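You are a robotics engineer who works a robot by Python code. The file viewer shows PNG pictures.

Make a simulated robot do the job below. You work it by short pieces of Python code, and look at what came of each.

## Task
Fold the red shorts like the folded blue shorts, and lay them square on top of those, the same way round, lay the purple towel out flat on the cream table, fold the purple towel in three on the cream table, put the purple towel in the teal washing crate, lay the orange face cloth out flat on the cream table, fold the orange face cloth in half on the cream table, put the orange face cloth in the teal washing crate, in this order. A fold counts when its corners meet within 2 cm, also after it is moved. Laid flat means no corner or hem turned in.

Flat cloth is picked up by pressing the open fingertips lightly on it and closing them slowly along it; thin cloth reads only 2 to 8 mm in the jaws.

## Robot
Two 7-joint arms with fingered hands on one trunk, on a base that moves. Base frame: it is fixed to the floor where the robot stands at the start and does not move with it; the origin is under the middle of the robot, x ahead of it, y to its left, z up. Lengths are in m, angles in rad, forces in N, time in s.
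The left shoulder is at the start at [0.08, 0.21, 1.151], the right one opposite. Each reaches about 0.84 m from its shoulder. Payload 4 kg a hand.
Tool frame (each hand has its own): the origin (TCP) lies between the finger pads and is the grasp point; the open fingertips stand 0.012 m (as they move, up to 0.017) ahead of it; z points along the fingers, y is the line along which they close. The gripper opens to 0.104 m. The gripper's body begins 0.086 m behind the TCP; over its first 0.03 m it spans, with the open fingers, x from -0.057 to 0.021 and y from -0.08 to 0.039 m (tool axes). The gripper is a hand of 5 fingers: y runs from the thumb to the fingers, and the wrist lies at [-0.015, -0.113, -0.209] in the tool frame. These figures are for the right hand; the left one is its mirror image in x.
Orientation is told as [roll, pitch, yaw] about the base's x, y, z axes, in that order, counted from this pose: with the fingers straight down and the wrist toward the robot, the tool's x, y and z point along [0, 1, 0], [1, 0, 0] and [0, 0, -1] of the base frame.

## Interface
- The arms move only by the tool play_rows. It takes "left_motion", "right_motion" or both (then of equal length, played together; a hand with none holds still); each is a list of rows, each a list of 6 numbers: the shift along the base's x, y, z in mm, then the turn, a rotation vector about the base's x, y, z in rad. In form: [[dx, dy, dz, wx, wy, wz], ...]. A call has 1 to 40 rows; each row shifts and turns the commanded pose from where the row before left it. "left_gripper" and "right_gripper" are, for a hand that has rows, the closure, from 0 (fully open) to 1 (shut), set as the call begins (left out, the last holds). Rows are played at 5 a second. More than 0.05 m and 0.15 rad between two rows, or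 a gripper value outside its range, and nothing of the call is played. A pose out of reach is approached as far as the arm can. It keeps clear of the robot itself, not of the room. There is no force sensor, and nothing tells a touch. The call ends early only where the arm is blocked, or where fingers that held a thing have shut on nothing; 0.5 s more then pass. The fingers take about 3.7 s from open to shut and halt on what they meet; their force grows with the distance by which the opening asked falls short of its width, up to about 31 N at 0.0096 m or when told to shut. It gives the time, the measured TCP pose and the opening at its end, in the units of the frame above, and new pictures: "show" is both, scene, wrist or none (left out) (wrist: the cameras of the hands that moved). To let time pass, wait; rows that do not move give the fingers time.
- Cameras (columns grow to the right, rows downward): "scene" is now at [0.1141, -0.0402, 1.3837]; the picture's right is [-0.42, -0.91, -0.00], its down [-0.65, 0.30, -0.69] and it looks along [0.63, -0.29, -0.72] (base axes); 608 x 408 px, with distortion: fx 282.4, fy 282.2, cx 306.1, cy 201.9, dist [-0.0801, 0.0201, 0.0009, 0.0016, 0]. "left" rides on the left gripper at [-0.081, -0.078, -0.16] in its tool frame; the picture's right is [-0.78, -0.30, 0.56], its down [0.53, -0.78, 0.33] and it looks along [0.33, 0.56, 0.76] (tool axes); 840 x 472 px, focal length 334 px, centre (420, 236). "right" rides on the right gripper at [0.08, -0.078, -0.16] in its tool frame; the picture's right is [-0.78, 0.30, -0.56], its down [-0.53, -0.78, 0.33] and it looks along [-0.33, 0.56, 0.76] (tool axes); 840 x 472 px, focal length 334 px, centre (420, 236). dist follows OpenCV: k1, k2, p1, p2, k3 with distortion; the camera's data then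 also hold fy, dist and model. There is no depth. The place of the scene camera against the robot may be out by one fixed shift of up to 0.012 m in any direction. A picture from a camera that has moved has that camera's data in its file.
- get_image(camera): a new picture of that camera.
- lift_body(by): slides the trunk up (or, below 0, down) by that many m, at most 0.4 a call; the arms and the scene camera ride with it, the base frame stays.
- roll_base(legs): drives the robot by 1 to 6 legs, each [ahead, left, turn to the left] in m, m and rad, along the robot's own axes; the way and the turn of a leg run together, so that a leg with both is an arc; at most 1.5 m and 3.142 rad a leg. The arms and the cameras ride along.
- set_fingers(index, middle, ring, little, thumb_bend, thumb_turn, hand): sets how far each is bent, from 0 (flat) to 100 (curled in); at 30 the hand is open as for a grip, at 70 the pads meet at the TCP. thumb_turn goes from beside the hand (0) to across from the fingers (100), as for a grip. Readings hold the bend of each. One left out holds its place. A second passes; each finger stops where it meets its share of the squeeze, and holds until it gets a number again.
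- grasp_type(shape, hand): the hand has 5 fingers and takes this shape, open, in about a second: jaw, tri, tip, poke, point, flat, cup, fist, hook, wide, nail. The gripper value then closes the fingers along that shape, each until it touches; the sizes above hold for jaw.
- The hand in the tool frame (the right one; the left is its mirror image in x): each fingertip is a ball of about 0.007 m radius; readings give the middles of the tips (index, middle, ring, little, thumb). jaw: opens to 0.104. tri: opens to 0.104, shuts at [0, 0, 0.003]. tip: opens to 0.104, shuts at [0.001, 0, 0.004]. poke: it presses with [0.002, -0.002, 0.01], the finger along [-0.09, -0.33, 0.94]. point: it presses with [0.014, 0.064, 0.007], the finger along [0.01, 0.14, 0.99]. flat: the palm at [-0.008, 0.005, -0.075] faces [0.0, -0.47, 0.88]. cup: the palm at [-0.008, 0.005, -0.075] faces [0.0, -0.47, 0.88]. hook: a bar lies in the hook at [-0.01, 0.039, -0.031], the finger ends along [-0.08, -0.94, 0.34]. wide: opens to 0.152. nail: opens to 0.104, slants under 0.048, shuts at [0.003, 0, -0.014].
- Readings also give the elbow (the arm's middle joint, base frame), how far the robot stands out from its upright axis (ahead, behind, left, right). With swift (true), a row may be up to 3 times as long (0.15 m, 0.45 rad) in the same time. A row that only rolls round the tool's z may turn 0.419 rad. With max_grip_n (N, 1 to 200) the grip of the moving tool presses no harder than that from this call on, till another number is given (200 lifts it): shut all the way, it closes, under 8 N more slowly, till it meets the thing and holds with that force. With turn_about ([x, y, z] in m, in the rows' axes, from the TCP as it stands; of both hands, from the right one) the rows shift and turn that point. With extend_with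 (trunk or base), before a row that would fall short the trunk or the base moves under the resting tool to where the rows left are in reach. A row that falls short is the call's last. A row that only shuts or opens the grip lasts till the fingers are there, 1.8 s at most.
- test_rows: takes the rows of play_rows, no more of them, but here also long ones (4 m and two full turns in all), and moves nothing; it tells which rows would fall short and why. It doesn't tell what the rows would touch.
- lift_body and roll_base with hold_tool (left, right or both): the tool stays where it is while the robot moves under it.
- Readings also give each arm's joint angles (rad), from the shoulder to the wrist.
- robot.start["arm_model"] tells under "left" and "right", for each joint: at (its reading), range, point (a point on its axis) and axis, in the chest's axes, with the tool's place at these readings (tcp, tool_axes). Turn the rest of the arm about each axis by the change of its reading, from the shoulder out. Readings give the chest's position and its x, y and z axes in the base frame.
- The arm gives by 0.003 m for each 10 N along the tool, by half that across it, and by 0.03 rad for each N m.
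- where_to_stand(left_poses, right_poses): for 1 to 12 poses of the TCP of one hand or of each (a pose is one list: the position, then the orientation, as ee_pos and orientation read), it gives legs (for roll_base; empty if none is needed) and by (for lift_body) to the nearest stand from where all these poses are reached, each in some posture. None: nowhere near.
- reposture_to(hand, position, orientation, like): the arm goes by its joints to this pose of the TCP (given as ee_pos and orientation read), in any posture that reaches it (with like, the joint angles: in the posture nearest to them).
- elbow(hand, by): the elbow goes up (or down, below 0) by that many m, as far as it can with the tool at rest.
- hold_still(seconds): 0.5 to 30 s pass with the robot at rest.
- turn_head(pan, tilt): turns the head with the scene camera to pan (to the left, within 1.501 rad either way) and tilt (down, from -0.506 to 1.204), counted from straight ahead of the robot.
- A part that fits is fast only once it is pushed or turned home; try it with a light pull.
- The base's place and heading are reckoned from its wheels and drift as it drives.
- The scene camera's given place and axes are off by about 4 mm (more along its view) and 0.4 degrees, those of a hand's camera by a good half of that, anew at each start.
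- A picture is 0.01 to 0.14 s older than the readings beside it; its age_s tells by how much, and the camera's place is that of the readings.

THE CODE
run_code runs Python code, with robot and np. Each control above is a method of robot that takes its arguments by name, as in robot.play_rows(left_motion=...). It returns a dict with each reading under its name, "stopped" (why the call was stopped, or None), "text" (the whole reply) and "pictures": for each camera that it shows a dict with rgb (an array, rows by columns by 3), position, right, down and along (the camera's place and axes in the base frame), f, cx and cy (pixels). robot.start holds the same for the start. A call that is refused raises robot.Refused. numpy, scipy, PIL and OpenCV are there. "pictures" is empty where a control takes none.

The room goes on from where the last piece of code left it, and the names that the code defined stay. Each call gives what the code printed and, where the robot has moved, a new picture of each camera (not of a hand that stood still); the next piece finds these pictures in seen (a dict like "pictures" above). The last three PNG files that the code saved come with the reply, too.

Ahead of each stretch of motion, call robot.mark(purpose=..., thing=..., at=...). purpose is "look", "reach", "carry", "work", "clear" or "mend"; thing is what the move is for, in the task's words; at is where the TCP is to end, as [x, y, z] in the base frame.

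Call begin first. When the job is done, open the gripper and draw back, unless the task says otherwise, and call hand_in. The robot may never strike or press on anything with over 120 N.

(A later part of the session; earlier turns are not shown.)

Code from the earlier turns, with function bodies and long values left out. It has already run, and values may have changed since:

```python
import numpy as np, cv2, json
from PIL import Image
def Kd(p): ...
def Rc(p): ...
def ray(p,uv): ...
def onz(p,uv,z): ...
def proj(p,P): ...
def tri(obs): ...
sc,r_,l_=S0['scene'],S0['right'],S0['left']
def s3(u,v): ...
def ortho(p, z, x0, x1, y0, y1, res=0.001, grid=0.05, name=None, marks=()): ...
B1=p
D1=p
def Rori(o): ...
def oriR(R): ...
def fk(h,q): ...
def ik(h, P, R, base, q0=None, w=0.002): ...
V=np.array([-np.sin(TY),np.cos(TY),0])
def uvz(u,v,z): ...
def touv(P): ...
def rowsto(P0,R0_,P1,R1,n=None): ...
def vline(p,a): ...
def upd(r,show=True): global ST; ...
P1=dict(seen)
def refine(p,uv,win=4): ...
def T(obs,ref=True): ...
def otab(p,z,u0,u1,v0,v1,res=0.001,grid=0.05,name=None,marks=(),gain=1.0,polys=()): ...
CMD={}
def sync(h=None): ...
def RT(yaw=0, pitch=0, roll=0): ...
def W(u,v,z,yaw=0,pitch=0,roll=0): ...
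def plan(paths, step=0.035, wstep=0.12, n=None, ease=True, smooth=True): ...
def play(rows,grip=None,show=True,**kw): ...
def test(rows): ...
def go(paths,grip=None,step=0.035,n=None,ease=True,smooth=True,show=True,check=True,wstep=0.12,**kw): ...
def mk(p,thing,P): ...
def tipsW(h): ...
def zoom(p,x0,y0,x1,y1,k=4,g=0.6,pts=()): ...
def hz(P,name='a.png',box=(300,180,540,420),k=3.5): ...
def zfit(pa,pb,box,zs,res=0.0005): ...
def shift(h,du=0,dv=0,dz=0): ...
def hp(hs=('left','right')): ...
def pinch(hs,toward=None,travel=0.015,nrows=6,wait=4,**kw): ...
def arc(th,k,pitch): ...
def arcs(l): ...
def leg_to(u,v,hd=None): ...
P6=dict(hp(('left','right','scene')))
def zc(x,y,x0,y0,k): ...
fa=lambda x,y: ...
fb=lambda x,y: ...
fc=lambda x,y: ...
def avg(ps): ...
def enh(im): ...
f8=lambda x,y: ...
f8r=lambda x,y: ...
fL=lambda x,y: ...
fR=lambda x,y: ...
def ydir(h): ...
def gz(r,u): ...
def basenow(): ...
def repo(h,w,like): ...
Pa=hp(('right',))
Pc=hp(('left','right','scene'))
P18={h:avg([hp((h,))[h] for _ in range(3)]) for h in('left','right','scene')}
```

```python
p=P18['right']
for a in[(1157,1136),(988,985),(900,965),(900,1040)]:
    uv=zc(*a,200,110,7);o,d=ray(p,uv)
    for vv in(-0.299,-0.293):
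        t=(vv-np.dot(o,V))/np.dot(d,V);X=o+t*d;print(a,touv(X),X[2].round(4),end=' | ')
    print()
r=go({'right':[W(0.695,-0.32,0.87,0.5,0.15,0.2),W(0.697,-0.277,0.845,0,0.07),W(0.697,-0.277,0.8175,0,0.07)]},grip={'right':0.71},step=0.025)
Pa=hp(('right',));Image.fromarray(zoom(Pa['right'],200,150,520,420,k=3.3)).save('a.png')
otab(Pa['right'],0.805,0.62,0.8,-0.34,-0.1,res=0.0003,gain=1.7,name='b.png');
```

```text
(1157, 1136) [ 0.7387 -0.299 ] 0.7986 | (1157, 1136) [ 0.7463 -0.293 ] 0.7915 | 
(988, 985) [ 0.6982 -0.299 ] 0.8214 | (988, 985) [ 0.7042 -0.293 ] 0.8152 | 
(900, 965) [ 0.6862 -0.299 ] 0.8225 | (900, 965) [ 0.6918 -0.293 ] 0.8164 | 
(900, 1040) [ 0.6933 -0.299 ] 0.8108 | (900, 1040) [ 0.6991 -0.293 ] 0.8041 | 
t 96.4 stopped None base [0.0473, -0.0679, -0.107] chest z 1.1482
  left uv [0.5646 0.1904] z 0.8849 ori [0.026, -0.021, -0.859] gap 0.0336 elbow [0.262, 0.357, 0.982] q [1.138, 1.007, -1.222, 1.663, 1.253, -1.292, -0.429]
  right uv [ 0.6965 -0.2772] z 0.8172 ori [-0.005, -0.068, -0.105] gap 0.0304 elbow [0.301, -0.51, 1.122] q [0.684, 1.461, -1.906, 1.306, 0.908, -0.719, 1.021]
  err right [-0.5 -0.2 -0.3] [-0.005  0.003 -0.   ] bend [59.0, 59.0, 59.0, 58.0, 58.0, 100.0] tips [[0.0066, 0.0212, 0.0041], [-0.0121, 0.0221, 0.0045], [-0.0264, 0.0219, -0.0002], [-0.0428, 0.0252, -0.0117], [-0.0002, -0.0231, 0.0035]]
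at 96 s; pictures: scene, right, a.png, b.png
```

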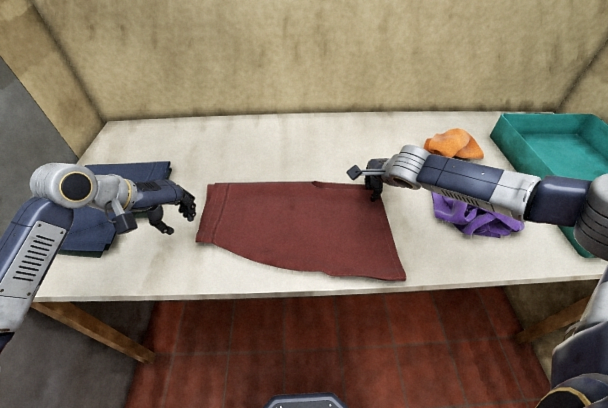

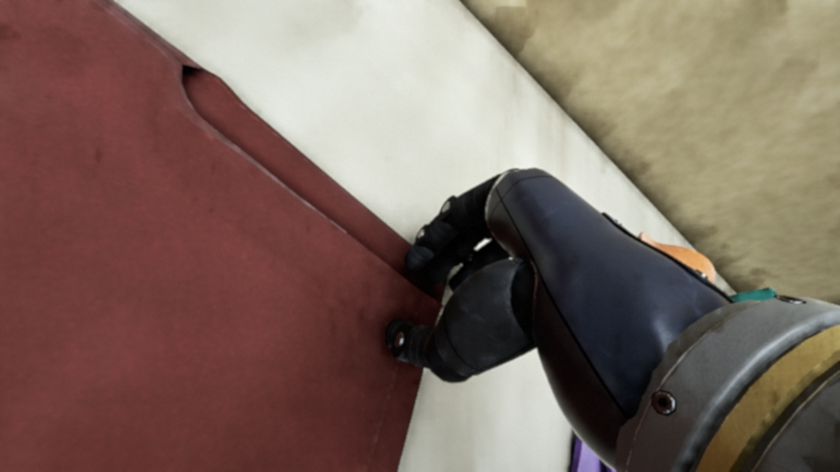

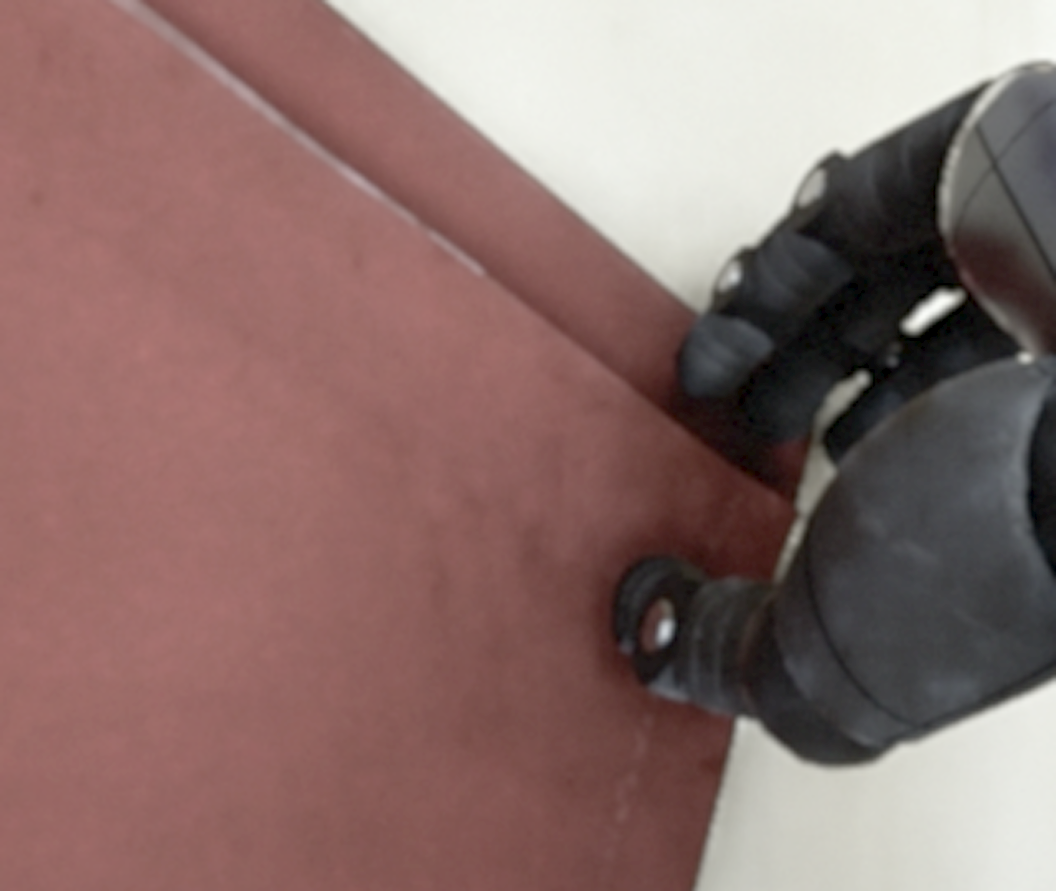

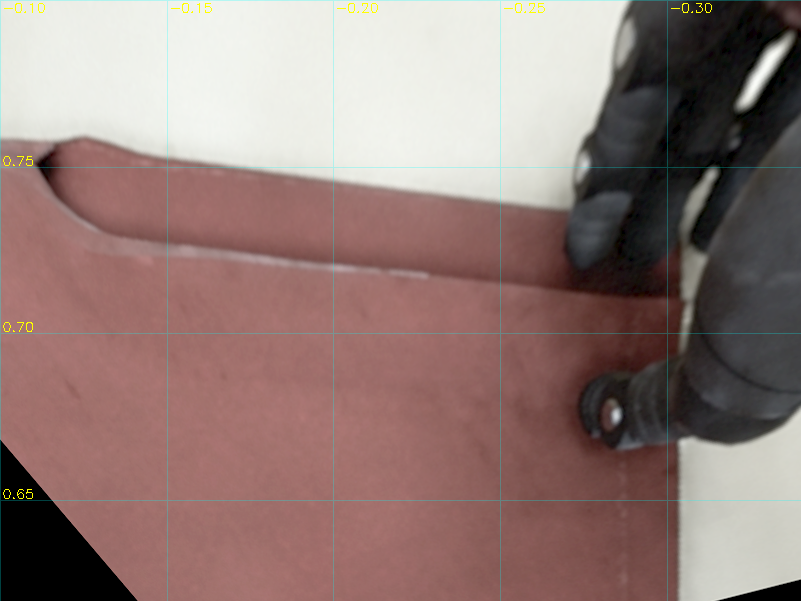

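```python
r=pinch(('right',),'thumb',travel=0.016,nrows=5,wait=3,show=False)
Pa=hp(('right',))
r=go({'right':[shift('right',du=0.006,dz=0.006),shift('right',du=0.018,dz=0.008)]},n=3,check=False)
Pb=hp(('right',))
Image.fromarray(np.hstack([zoom(Pa['right'],240,150,520,420,k=3),zoom(Pb['right'],240,150,520,420,k=3)])).save('a.png')
otab(Pb['right'],0.805,0.62,0.8,-0.34,-0.1,res=0.0003,gain=1.7,name='b.png');
```

```text
t 99.7 stopped None base [0.0473, -0.0678, -0.107] chest z 1.1513
  left uv [0.5649 0.1903] z 0.8842 ori [0.026, -0.021, -0.859] gap 0.0336 elbow [0.261, 0.356, 0.983] q [1.141, 0.998, -1.229, 1.66, 1.248, -1.285, -0.435]
  right uv [ 0.6988 -0.277 ] z 0.8239 ori [-0.003, -0.068, -0.103] gap 0.0 elbow [0.301, -0.51, 1.127] q [0.682, 1.468, -1.897, 1.302, 0.923, -0.723, 1.009]
  err right [-0.2  0.  -1.6] [-0.003  0.002  0.002] bend [67.0, 72.0, 72.0, 72.0, 72.0, 100.0] tips [[0.007, 0.0062, 0.0052], [-0.011, -0.0004, 0.0037], [-0.0265, -0.0002, -0.0001], [-0.0426, 0.0015, -0.0112], [0.0007, -0.0057, 0.0024]]
at 100 s; pictures: scene, right, a.png, b.png
```

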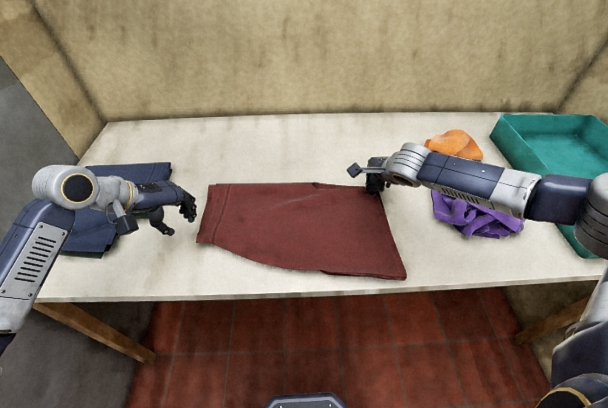

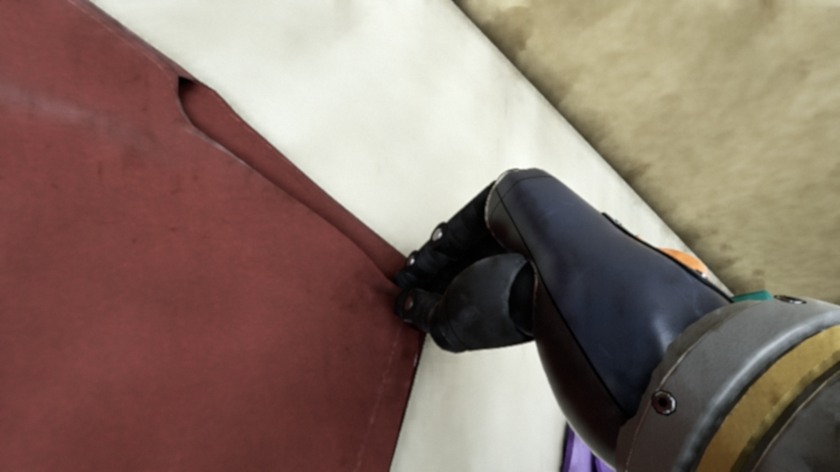

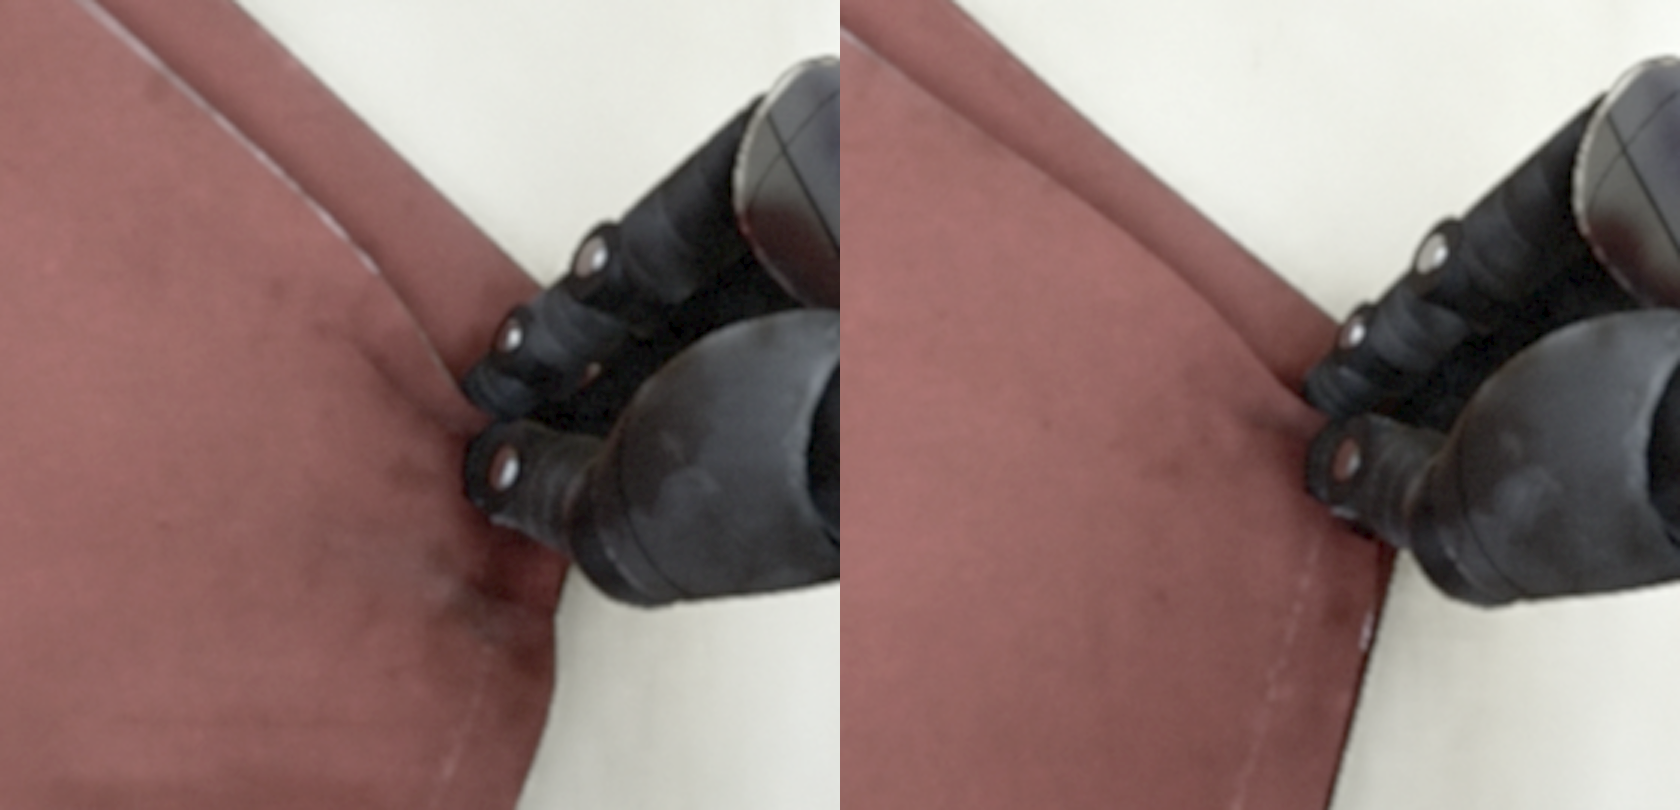

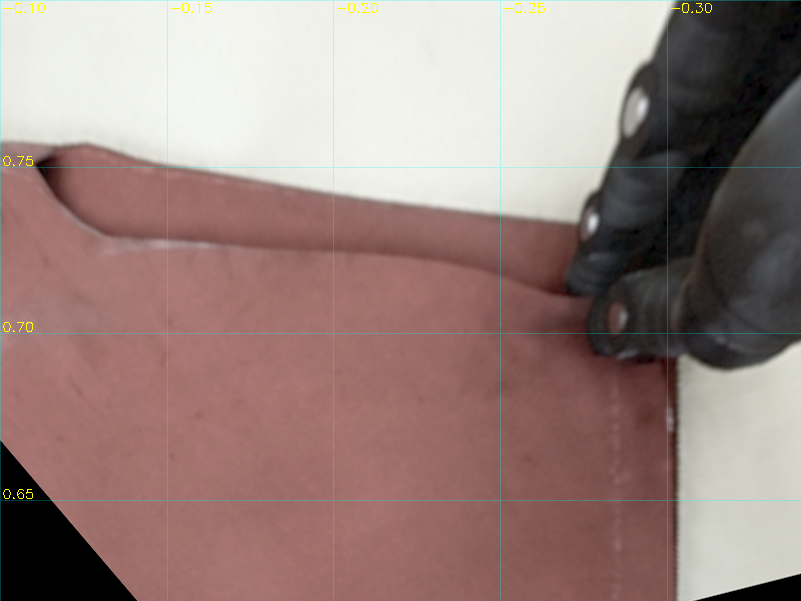

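```python
def sc_(n=3): return avg([robot.get_image(camera='scene')['pictures']['scene'] for _ in range(n)])
Ps=sc_()
A=otab(Ps,0.806,0.40,0.80,-0.38,0.22,res=0.0005,gain=1.5);B=otab(P18['scene'],0.806,0.40,0.80,-0.38,0.22,res=0.0005,gain=1.5)
Image.fromarray(A).save('a.png');Image.fromarray(B).save('b.png')
```

```text
at 100 s; pictures: a.png, b.png
```

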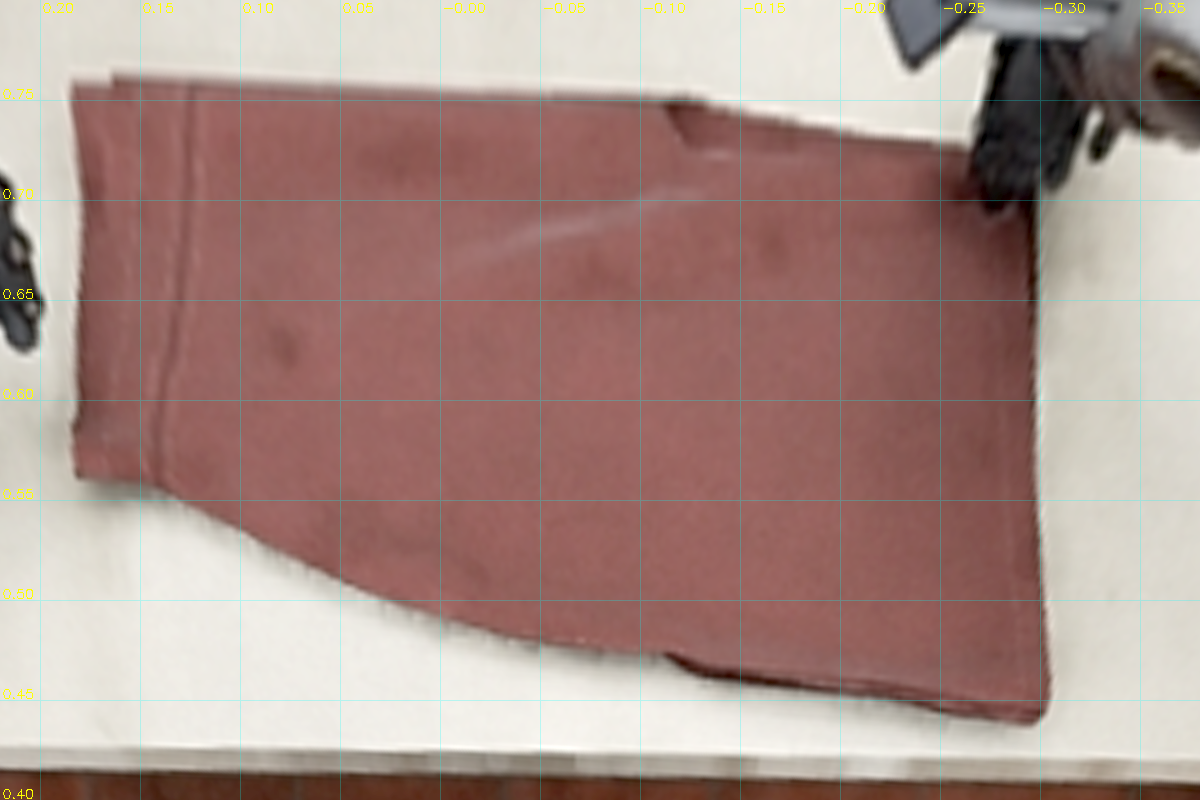

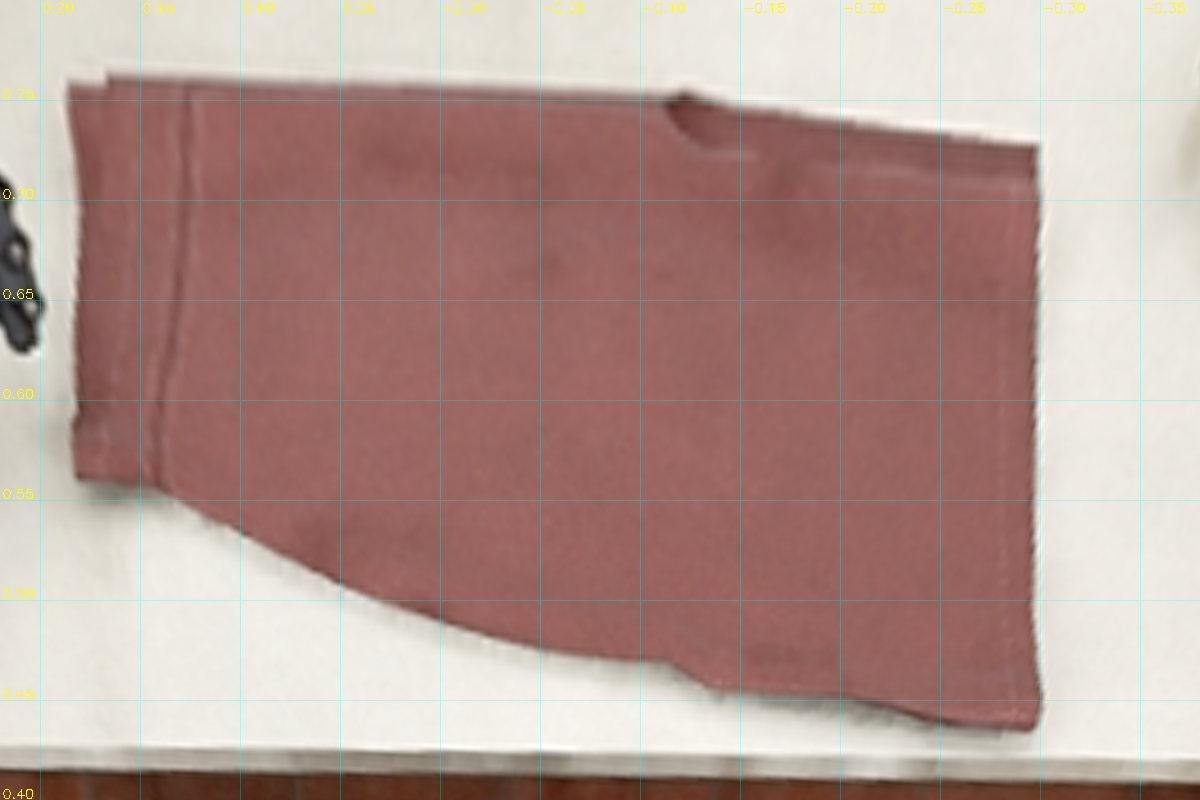

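```python
r=go({'right':[shift('right',du=0.02,dz=0.002)]},n=4,check=False,show=False)
Ps=sc_();otab(Ps,0.806,0.40,0.80,-0.38,0.22,res=0.0005,gain=1.5,name='a.png')
Pb=hp(('right',));otab(Pb['right'],0.805,0.62,0.8,-0.34,-0.1,res=0.0003,gain=1.7,name='b.png');
```

```text
at 101 s; pictures: scene, right, a.png, b.png
```

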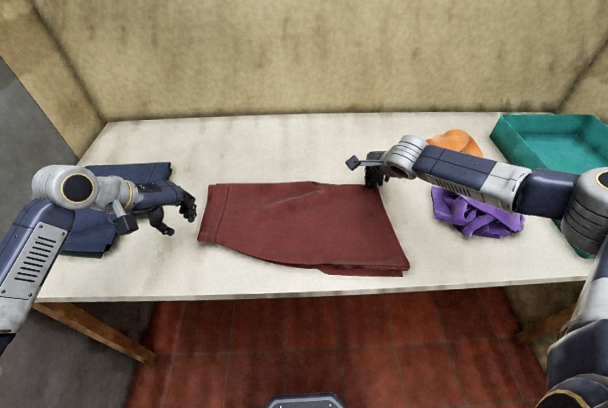

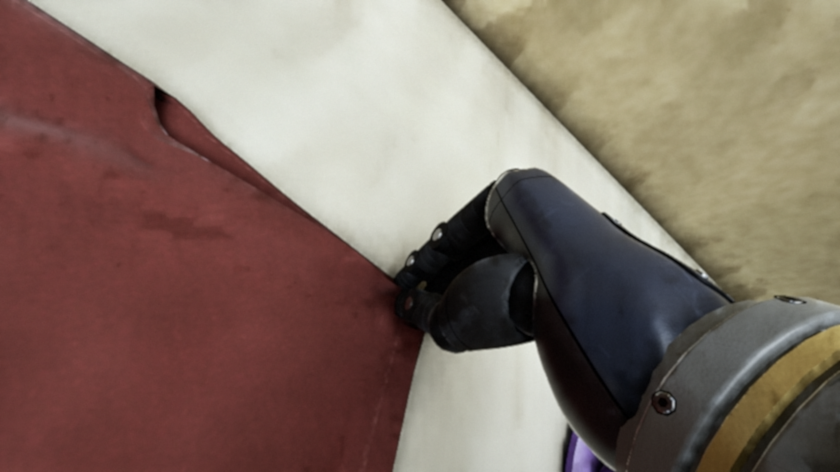

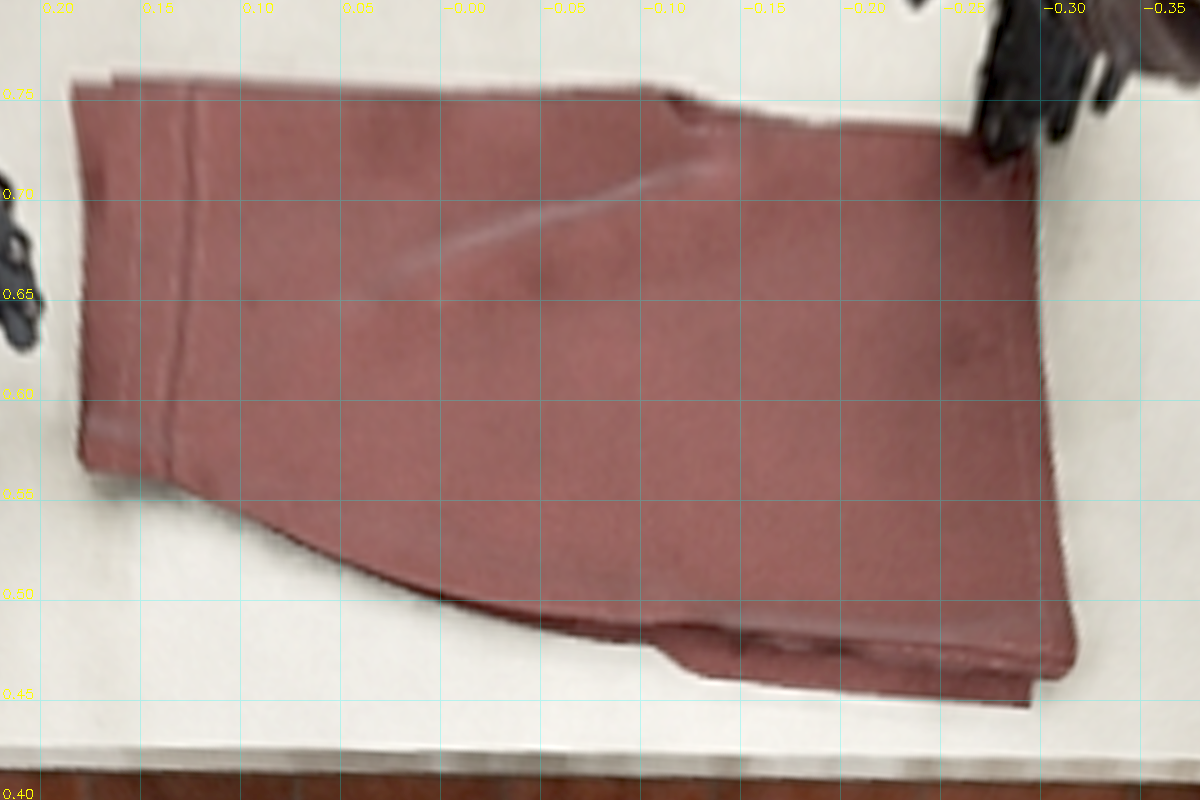

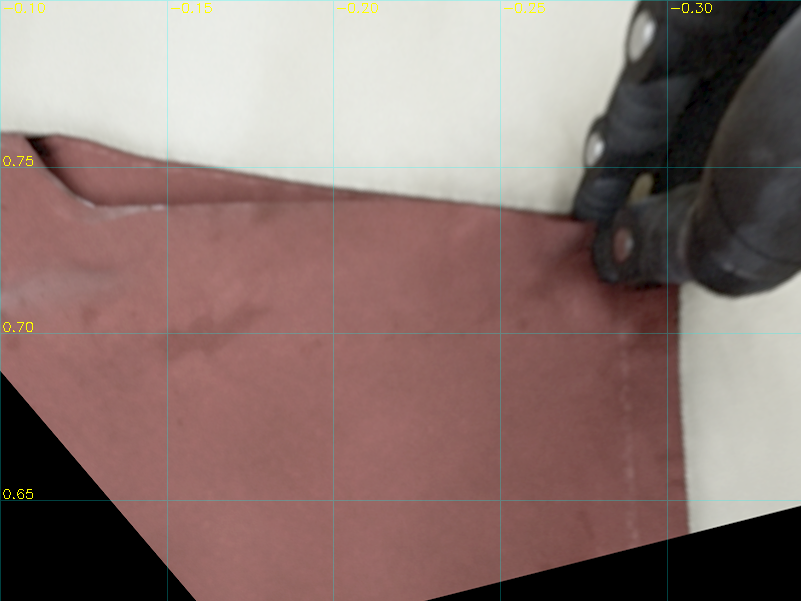

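```python
r=go({'right':[shift('right',dv=0.004,dz=-0.004)]},n=2,check=False,show=False)
r=play({'right':[[0]*6]*3+[[0,0,5,0,0,0],[0,0,12,0,0,0],[0,0,14,0,0,0]]},{'right':0.75},show=False)
Pa=hp(('right',))
r=go({'right':[W(0.60,-0.275,0.875,0,0.05),W(0.49,-0.272,0.85,0.15,0.03)]},step=0.04)
Ps=sc_();otab(Ps,0.806,0.40,0.80,-0.38,0.22,res=0.0005,gain=1.5,name='a.png')
Pb=hp(('right',))
Image.fromarray(np.hstack([otab(Pa['right'],0.805,0.62,0.8,-0.34,-0.1,res=0.0003,gain=1.7),otab(Pb['right'],0.805,0.42,0.6,-0.34,-0.1,res=0.0003,gain=1.7)[:600]])).save('b.png')
```

```text
t 106.0 stopped None base [0.0473, -0.0678, -0.107] chest z 1.1498
  left uv [0.5649 0.1904] z 0.8847 ori [0.026, -0.021, -0.859] gap 0.0336 elbow [0.262, 0.358, 0.984] q [1.14, 1.009, -1.23, 1.66, 1.255, -1.283, -0.431]
  right uv [ 0.4895 -0.2724] z 0.8485 ori [0.0, -0.028, 0.044] gap 0.0269 elbow [0.177, -0.576, 1.155] q [1.157, 1.562, -1.998, 2.121, 0.653, -0.855, 1.216]
  err right [-0.5 -0.3 -1.5] [ 0.004  0.002 -0.001] bend [60.0, 60.0, 60.0, 60.0, 59.0, 100.0] tips [[0.0064, 0.0199, 0.0044], [-0.0113, 0.0203, 0.0036], [-0.0278, 0.0205, 0.0008], [-0.0437, 0.0219, -0.0114], [0.0005, -0.021, 0.0026]]
Traceback (most recent call last):
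  File "code52", line 8, in <module>
    Image.fromarray(np.hstack([otab(Pa['right'],0.805,0.62,0.8,-0.34,-0.1,res=0.0003,gain=1.7),otab(Pb['right'],0.805,0.42,0.6,-0.34,-0.1,res=0.0003,gain=1.7)[:600]])).save('b.png')
                    ~~~~~~~~~^^^^^^^^^^^^^^^^^^^^^^^^^^^^^^^^^^^^^^^^^^^^^^^^^^^^^^^^^^^^^^^^^^^^^^^^^^^^^^^^^^^^^^^^^^^^^^^^^^^^^^^^^^^^^^^^^^^^^^^^^^^^^^^^^^^^^^^^^
ValueError: all the input array dimensions except for the concatenation axis must match exactly, but along dimension 0, the array at index 0 has size 601 and the array at index 1 has size 600
at 106 s; pictures: scene, right, a.png
```

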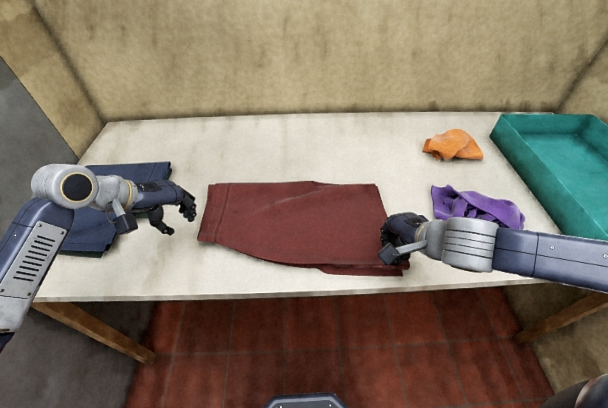

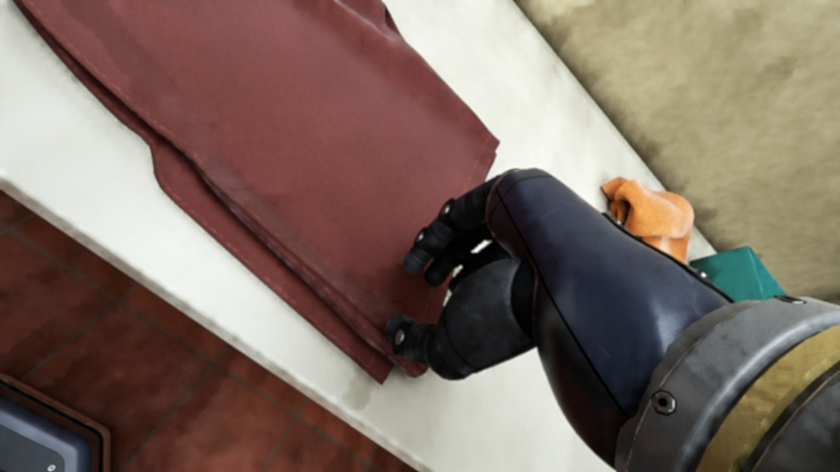

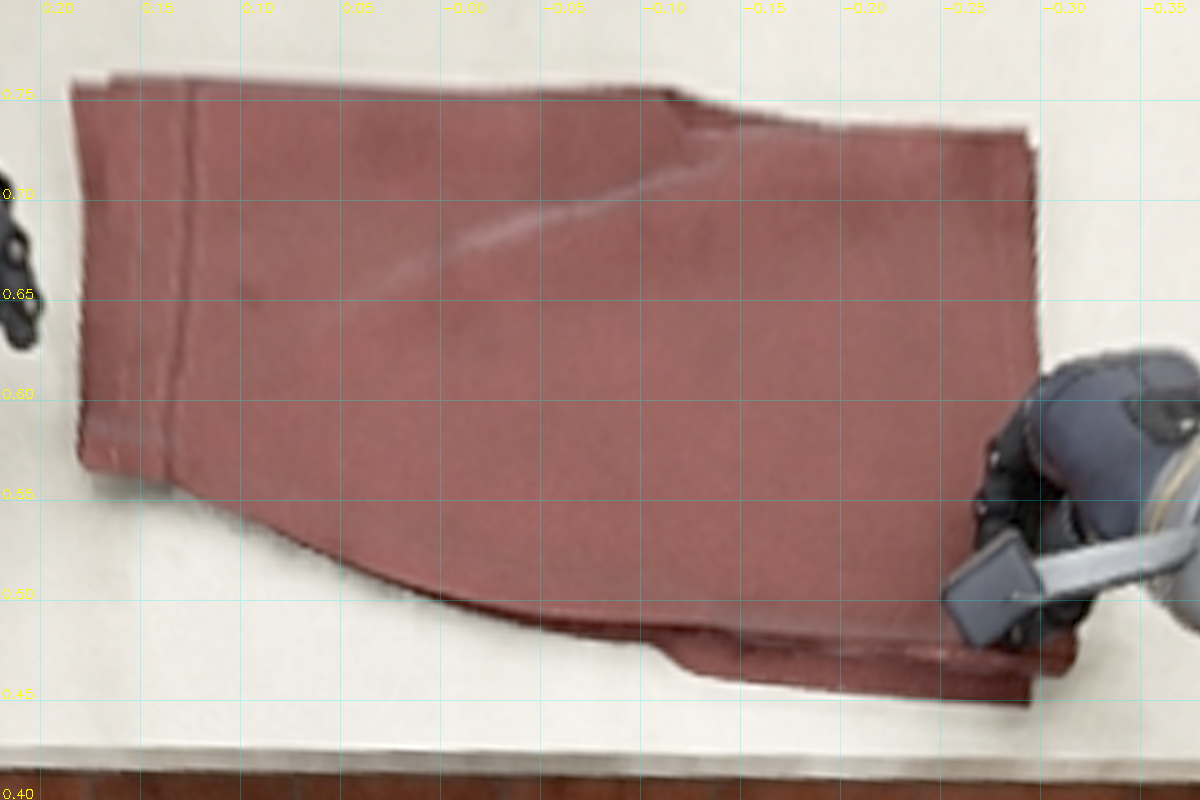

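```python
def hcat(ims,name=None):
    H=max(i.shape[0] for i in ims)
    im=np.hstack([np.pad(i,((0,H-i.shape[0]),(0,4),(0,0))) for i in ims])
    if name: Image.fromarray(im).save(name)
    return im
hcat([otab(Pa['right'],0.805,0.62,0.8,-0.34,-0.1,res=0.0003,gain=1.7),otab(Pb['right'],0.805,0.42,0.6,-0.34,-0.1,res=0.0003,gain=1.7)],'b.png');
```

```text
at 106 s; pictures: b.png
```

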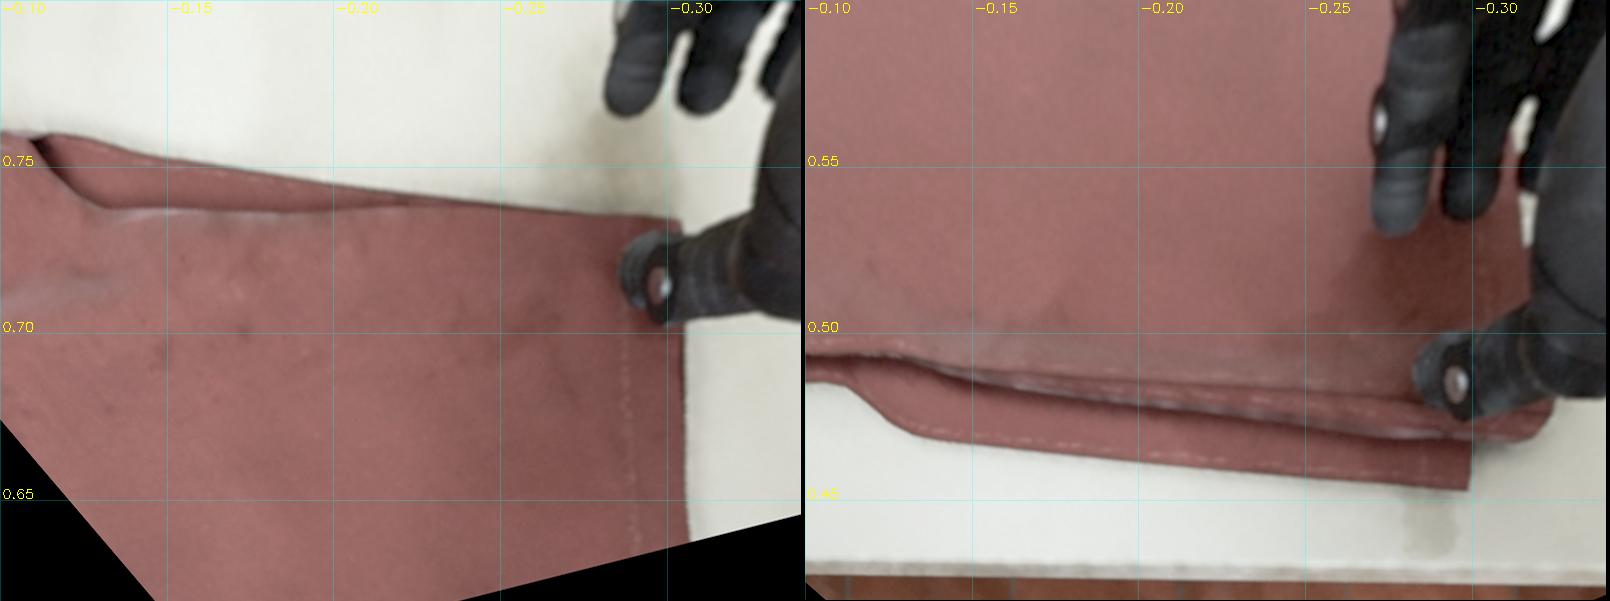

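```python
r=go({'right':[W(0.474,-0.287,0.835,-0.15,0.03),W(0.474,-0.287,0.8185,-0.15,0.03)]},step=0.012,show=False)
r=go({'right':[W(0.445,-0.268,0.8185,-0.15,0.03),W(0.42,-0.254,0.8185,-0.15,0.03),W(0.43,-0.255,0.865,-0.1,0.03)]},step=0.011)
Ps=sc_();otab(Ps,0.806,0.40,0.80,-0.38,0.22,res=0.0005,gain=1.5,name='a.png')
Pb=hp(('right',))
otab(Pb['right'],0.805,0.42,0.8,-0.36,-0.0,res=0.0004,gain=1.7,name='b.png');
```

```text
t 110.3 stopped None base [0.0473, -0.0679, -0.107] chest z 1.151
  left uv [0.5647 0.1903] z 0.8848 ori [0.026, -0.021, -0.859] gap 0.0336 elbow [0.262, 0.358, 0.985] q [1.141, 1.005, -1.232, 1.658, 1.253, -1.281, -0.433]
  right uv [ 0.4303 -0.2555] z 0.8638 ori [0.004, -0.03, -0.209] gap 0.0269 elbow [0.182, -0.572, 1.109] q [1.138, 1.403, -1.974, 2.356, 0.478, -1.332, 1.527]
  err right [ 0.3 -0.5 -1.2] [ 0.001 -0.    -0.004] bend [60.0, 60.0, 60.0, 60.0, 59.0, 100.0] tips [[0.0064, 0.0199, 0.0044], [-0.0113, 0.0203, 0.0036], [-0.0278, 0.0205, 0.0008], [-0.0437, 0.0219, -0.0114], [0.0005, -0.021, 0.0026]]
at 110 s; pictures: scene, right, a.png, b.png
```

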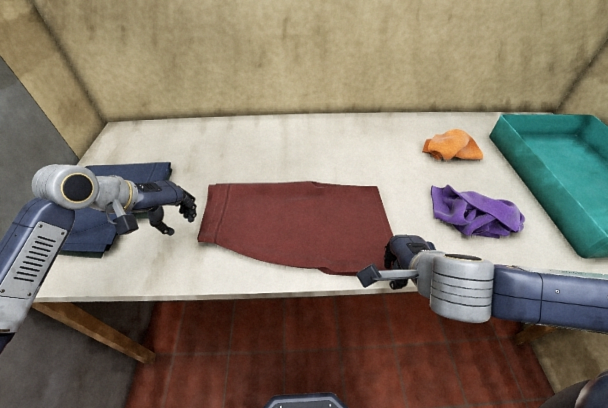

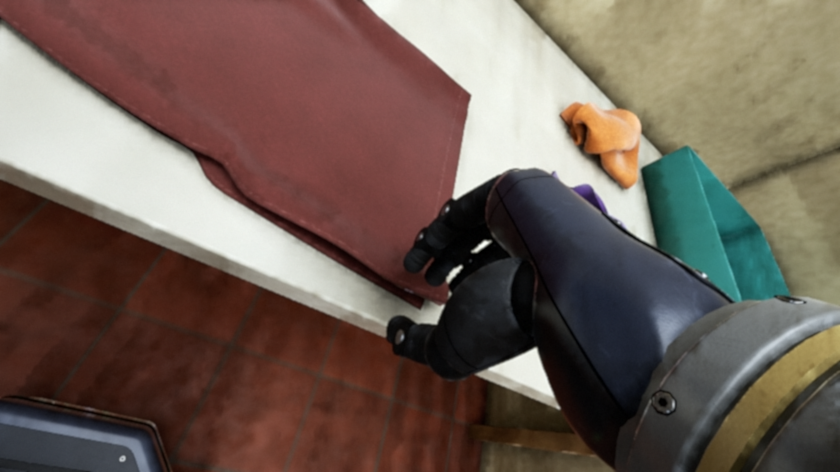

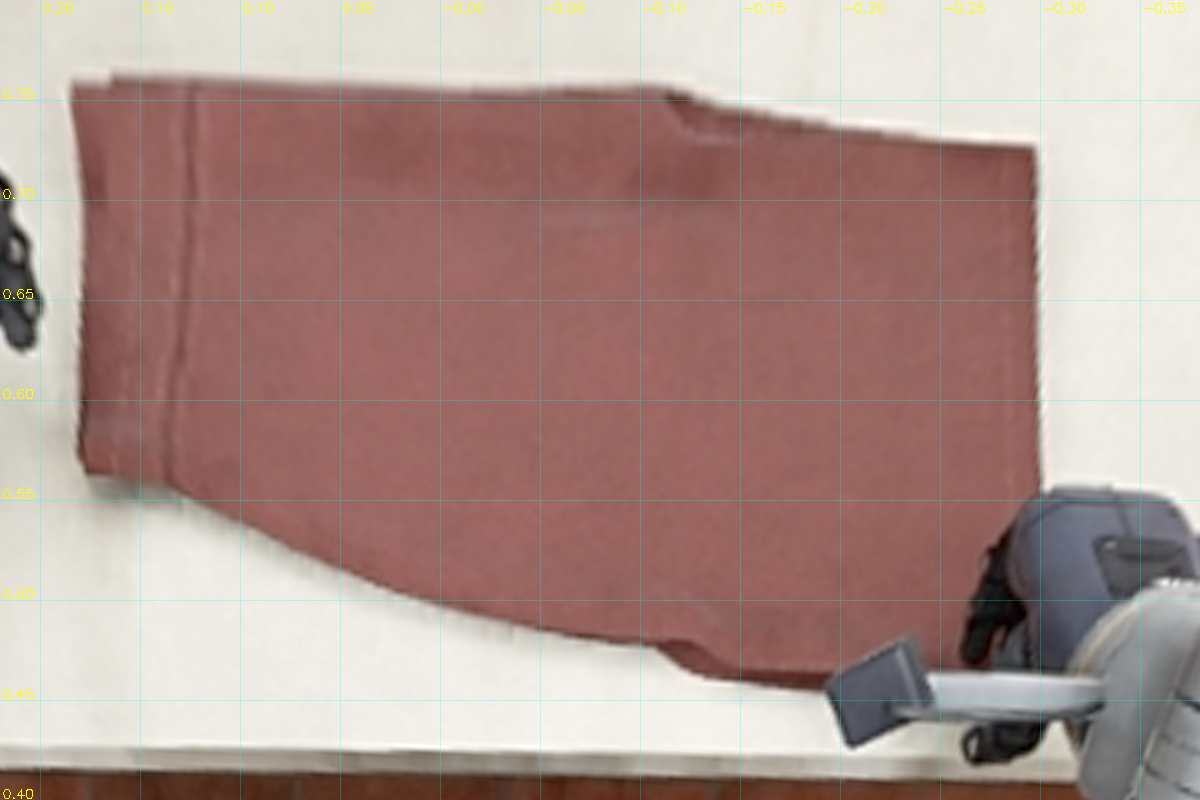

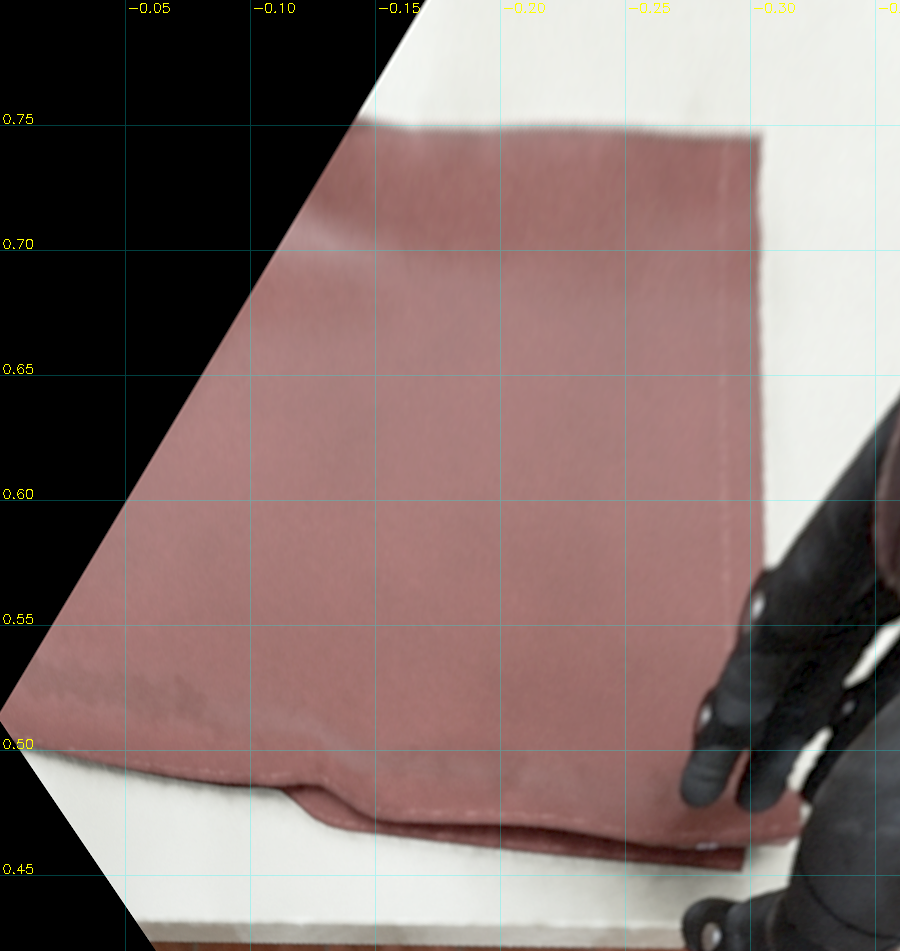

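```python
r=go({'right':[W(0.474,-0.285,0.84,0,0.03),W(0.475,-0.288,0.8225,0,0.03),W(0.475,-0.288,0.815,0,0.03)]},grip={'right':0.9},step=0.011)
r=go({'right':[W(0.469,-0.272,0.815,0,0.03)]},n=4,show=False)
r=go({'right':[W(0.469,-0.272,0.835,0,0.03),W(0.52,-0.24,0.885,0.1,0.03)]},step=0.025)
Ps=sc_();otab(Ps,0.806,0.40,0.80,-0.38,0.22,res=0.0005,gain=1.5,name='a.png')
Pb=hp(('right',))
```

```text
t 112.8 stopped None base [0.0473, -0.0679, -0.107] chest z 1.1518
  left uv [0.5645 0.1904] z 0.8848 ori [0.026, -0.021, -0.859] gap 0.0336 elbow [0.262, 0.357, 0.985] q [1.141, 1.004, -1.234, 1.658, 1.251, -1.279, -0.435]
  right uv [ 0.475  -0.2883] z 0.8154 ori [0.0, -0.031, -0.103] gap 0.0105 elbow [0.154, -0.577, 1.104] q [1.234, 1.379, -2.073, 2.124, 0.433, -0.979, 1.318]
  err right [ 0.  -0.3  0.4] [-0.    -0.001  0.002] bend [67.0, 66.0, 66.0, 65.0, 66.0, 100.0] tips [[0.0062, 0.0117, 0.0036], [-0.0112, 0.0119, 0.0047], [-0.0275, 0.0129, 0.0], [-0.0433, 0.0153, -0.0121], [0.0001, -0.0126, 0.003]]
t 115.7 stopped None base [0.0473, -0.0678, -0.107] chest z 1.1516
  left uv [0.5646 0.1903] z 0.8849 ori [0.026, -0.021, -0.859] gap 0.0336 elbow [0.261, 0.358, 0.985] q [1.143, 1.005, -1.234, 1.66, 1.253, -1.281, -0.433]
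  right uv [ 0.5202 -0.2403] z 0.8834 ori [-0.004, -0.028, -0.003] gap 0.0112 elbow [0.22, -0.562, 1.146] q [1.004, 1.536, -1.813, 2.063, 0.782, -1.052, 1.208]
  err right [ 0.1 -0.3 -1.6] [-0.001  0.002  0.002] bend [66.0, 65.0, 66.0, 65.0, 65.0, 100.0] tips [[0.0062, 0.0117, 0.0036], [-0.0109, 0.0131, 0.0045], [-0.0275, 0.0129, 0.0], [-0.0433, 0.0153, -0.0121], [0.0001, -0.0126, 0.003]]
at 116 s; pictures: scene, right, a.png
```

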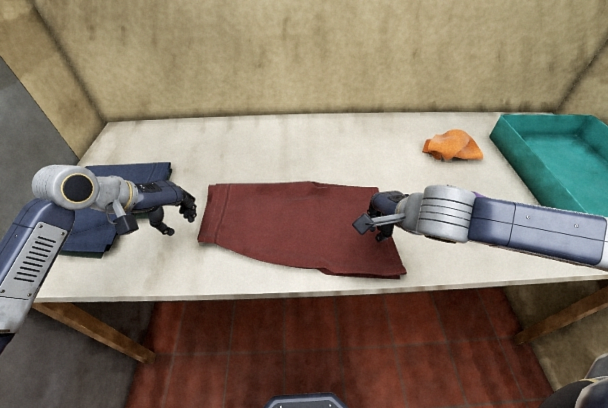

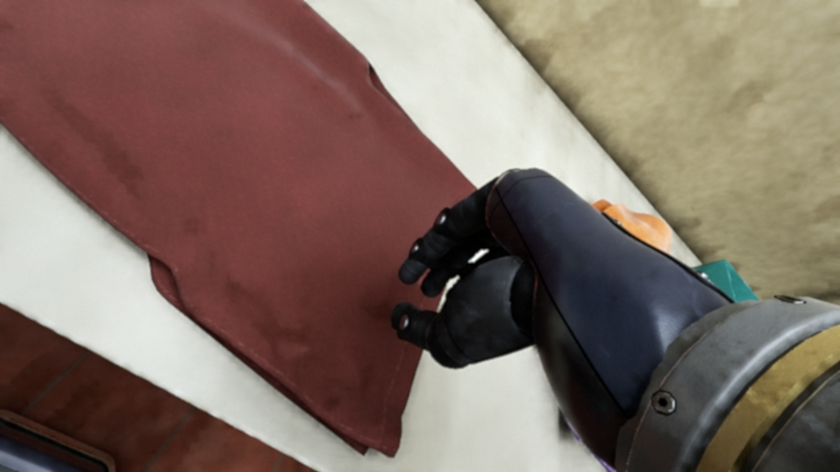

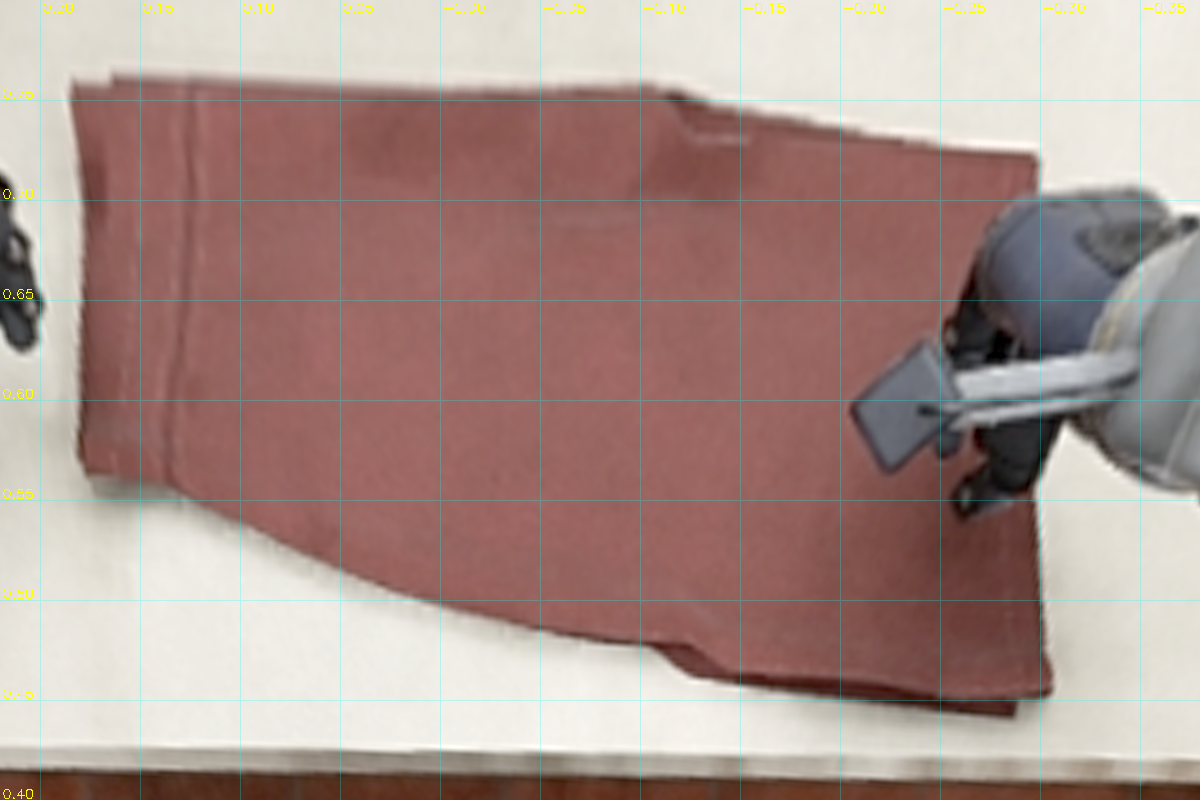

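```python
views=[('start',sc),('B1',B1),('D1',D1),('P1',P1['scene']),('P6',P6['scene'])]
for z in(0.815,0.825):
    hcat([otab(p,z,0.5,0.9,0.28,0.64,res=0.001,gain=1.8) for n,p in views[1:]],'a.png' if z==0.815 else 'b.png')
Image.fromarray(zoom(P18['left'],230,350,380,472,k=8,g=0.5)).save('c.png')
```

```text
at 116 s; pictures: a.png, b.png, c.png
```

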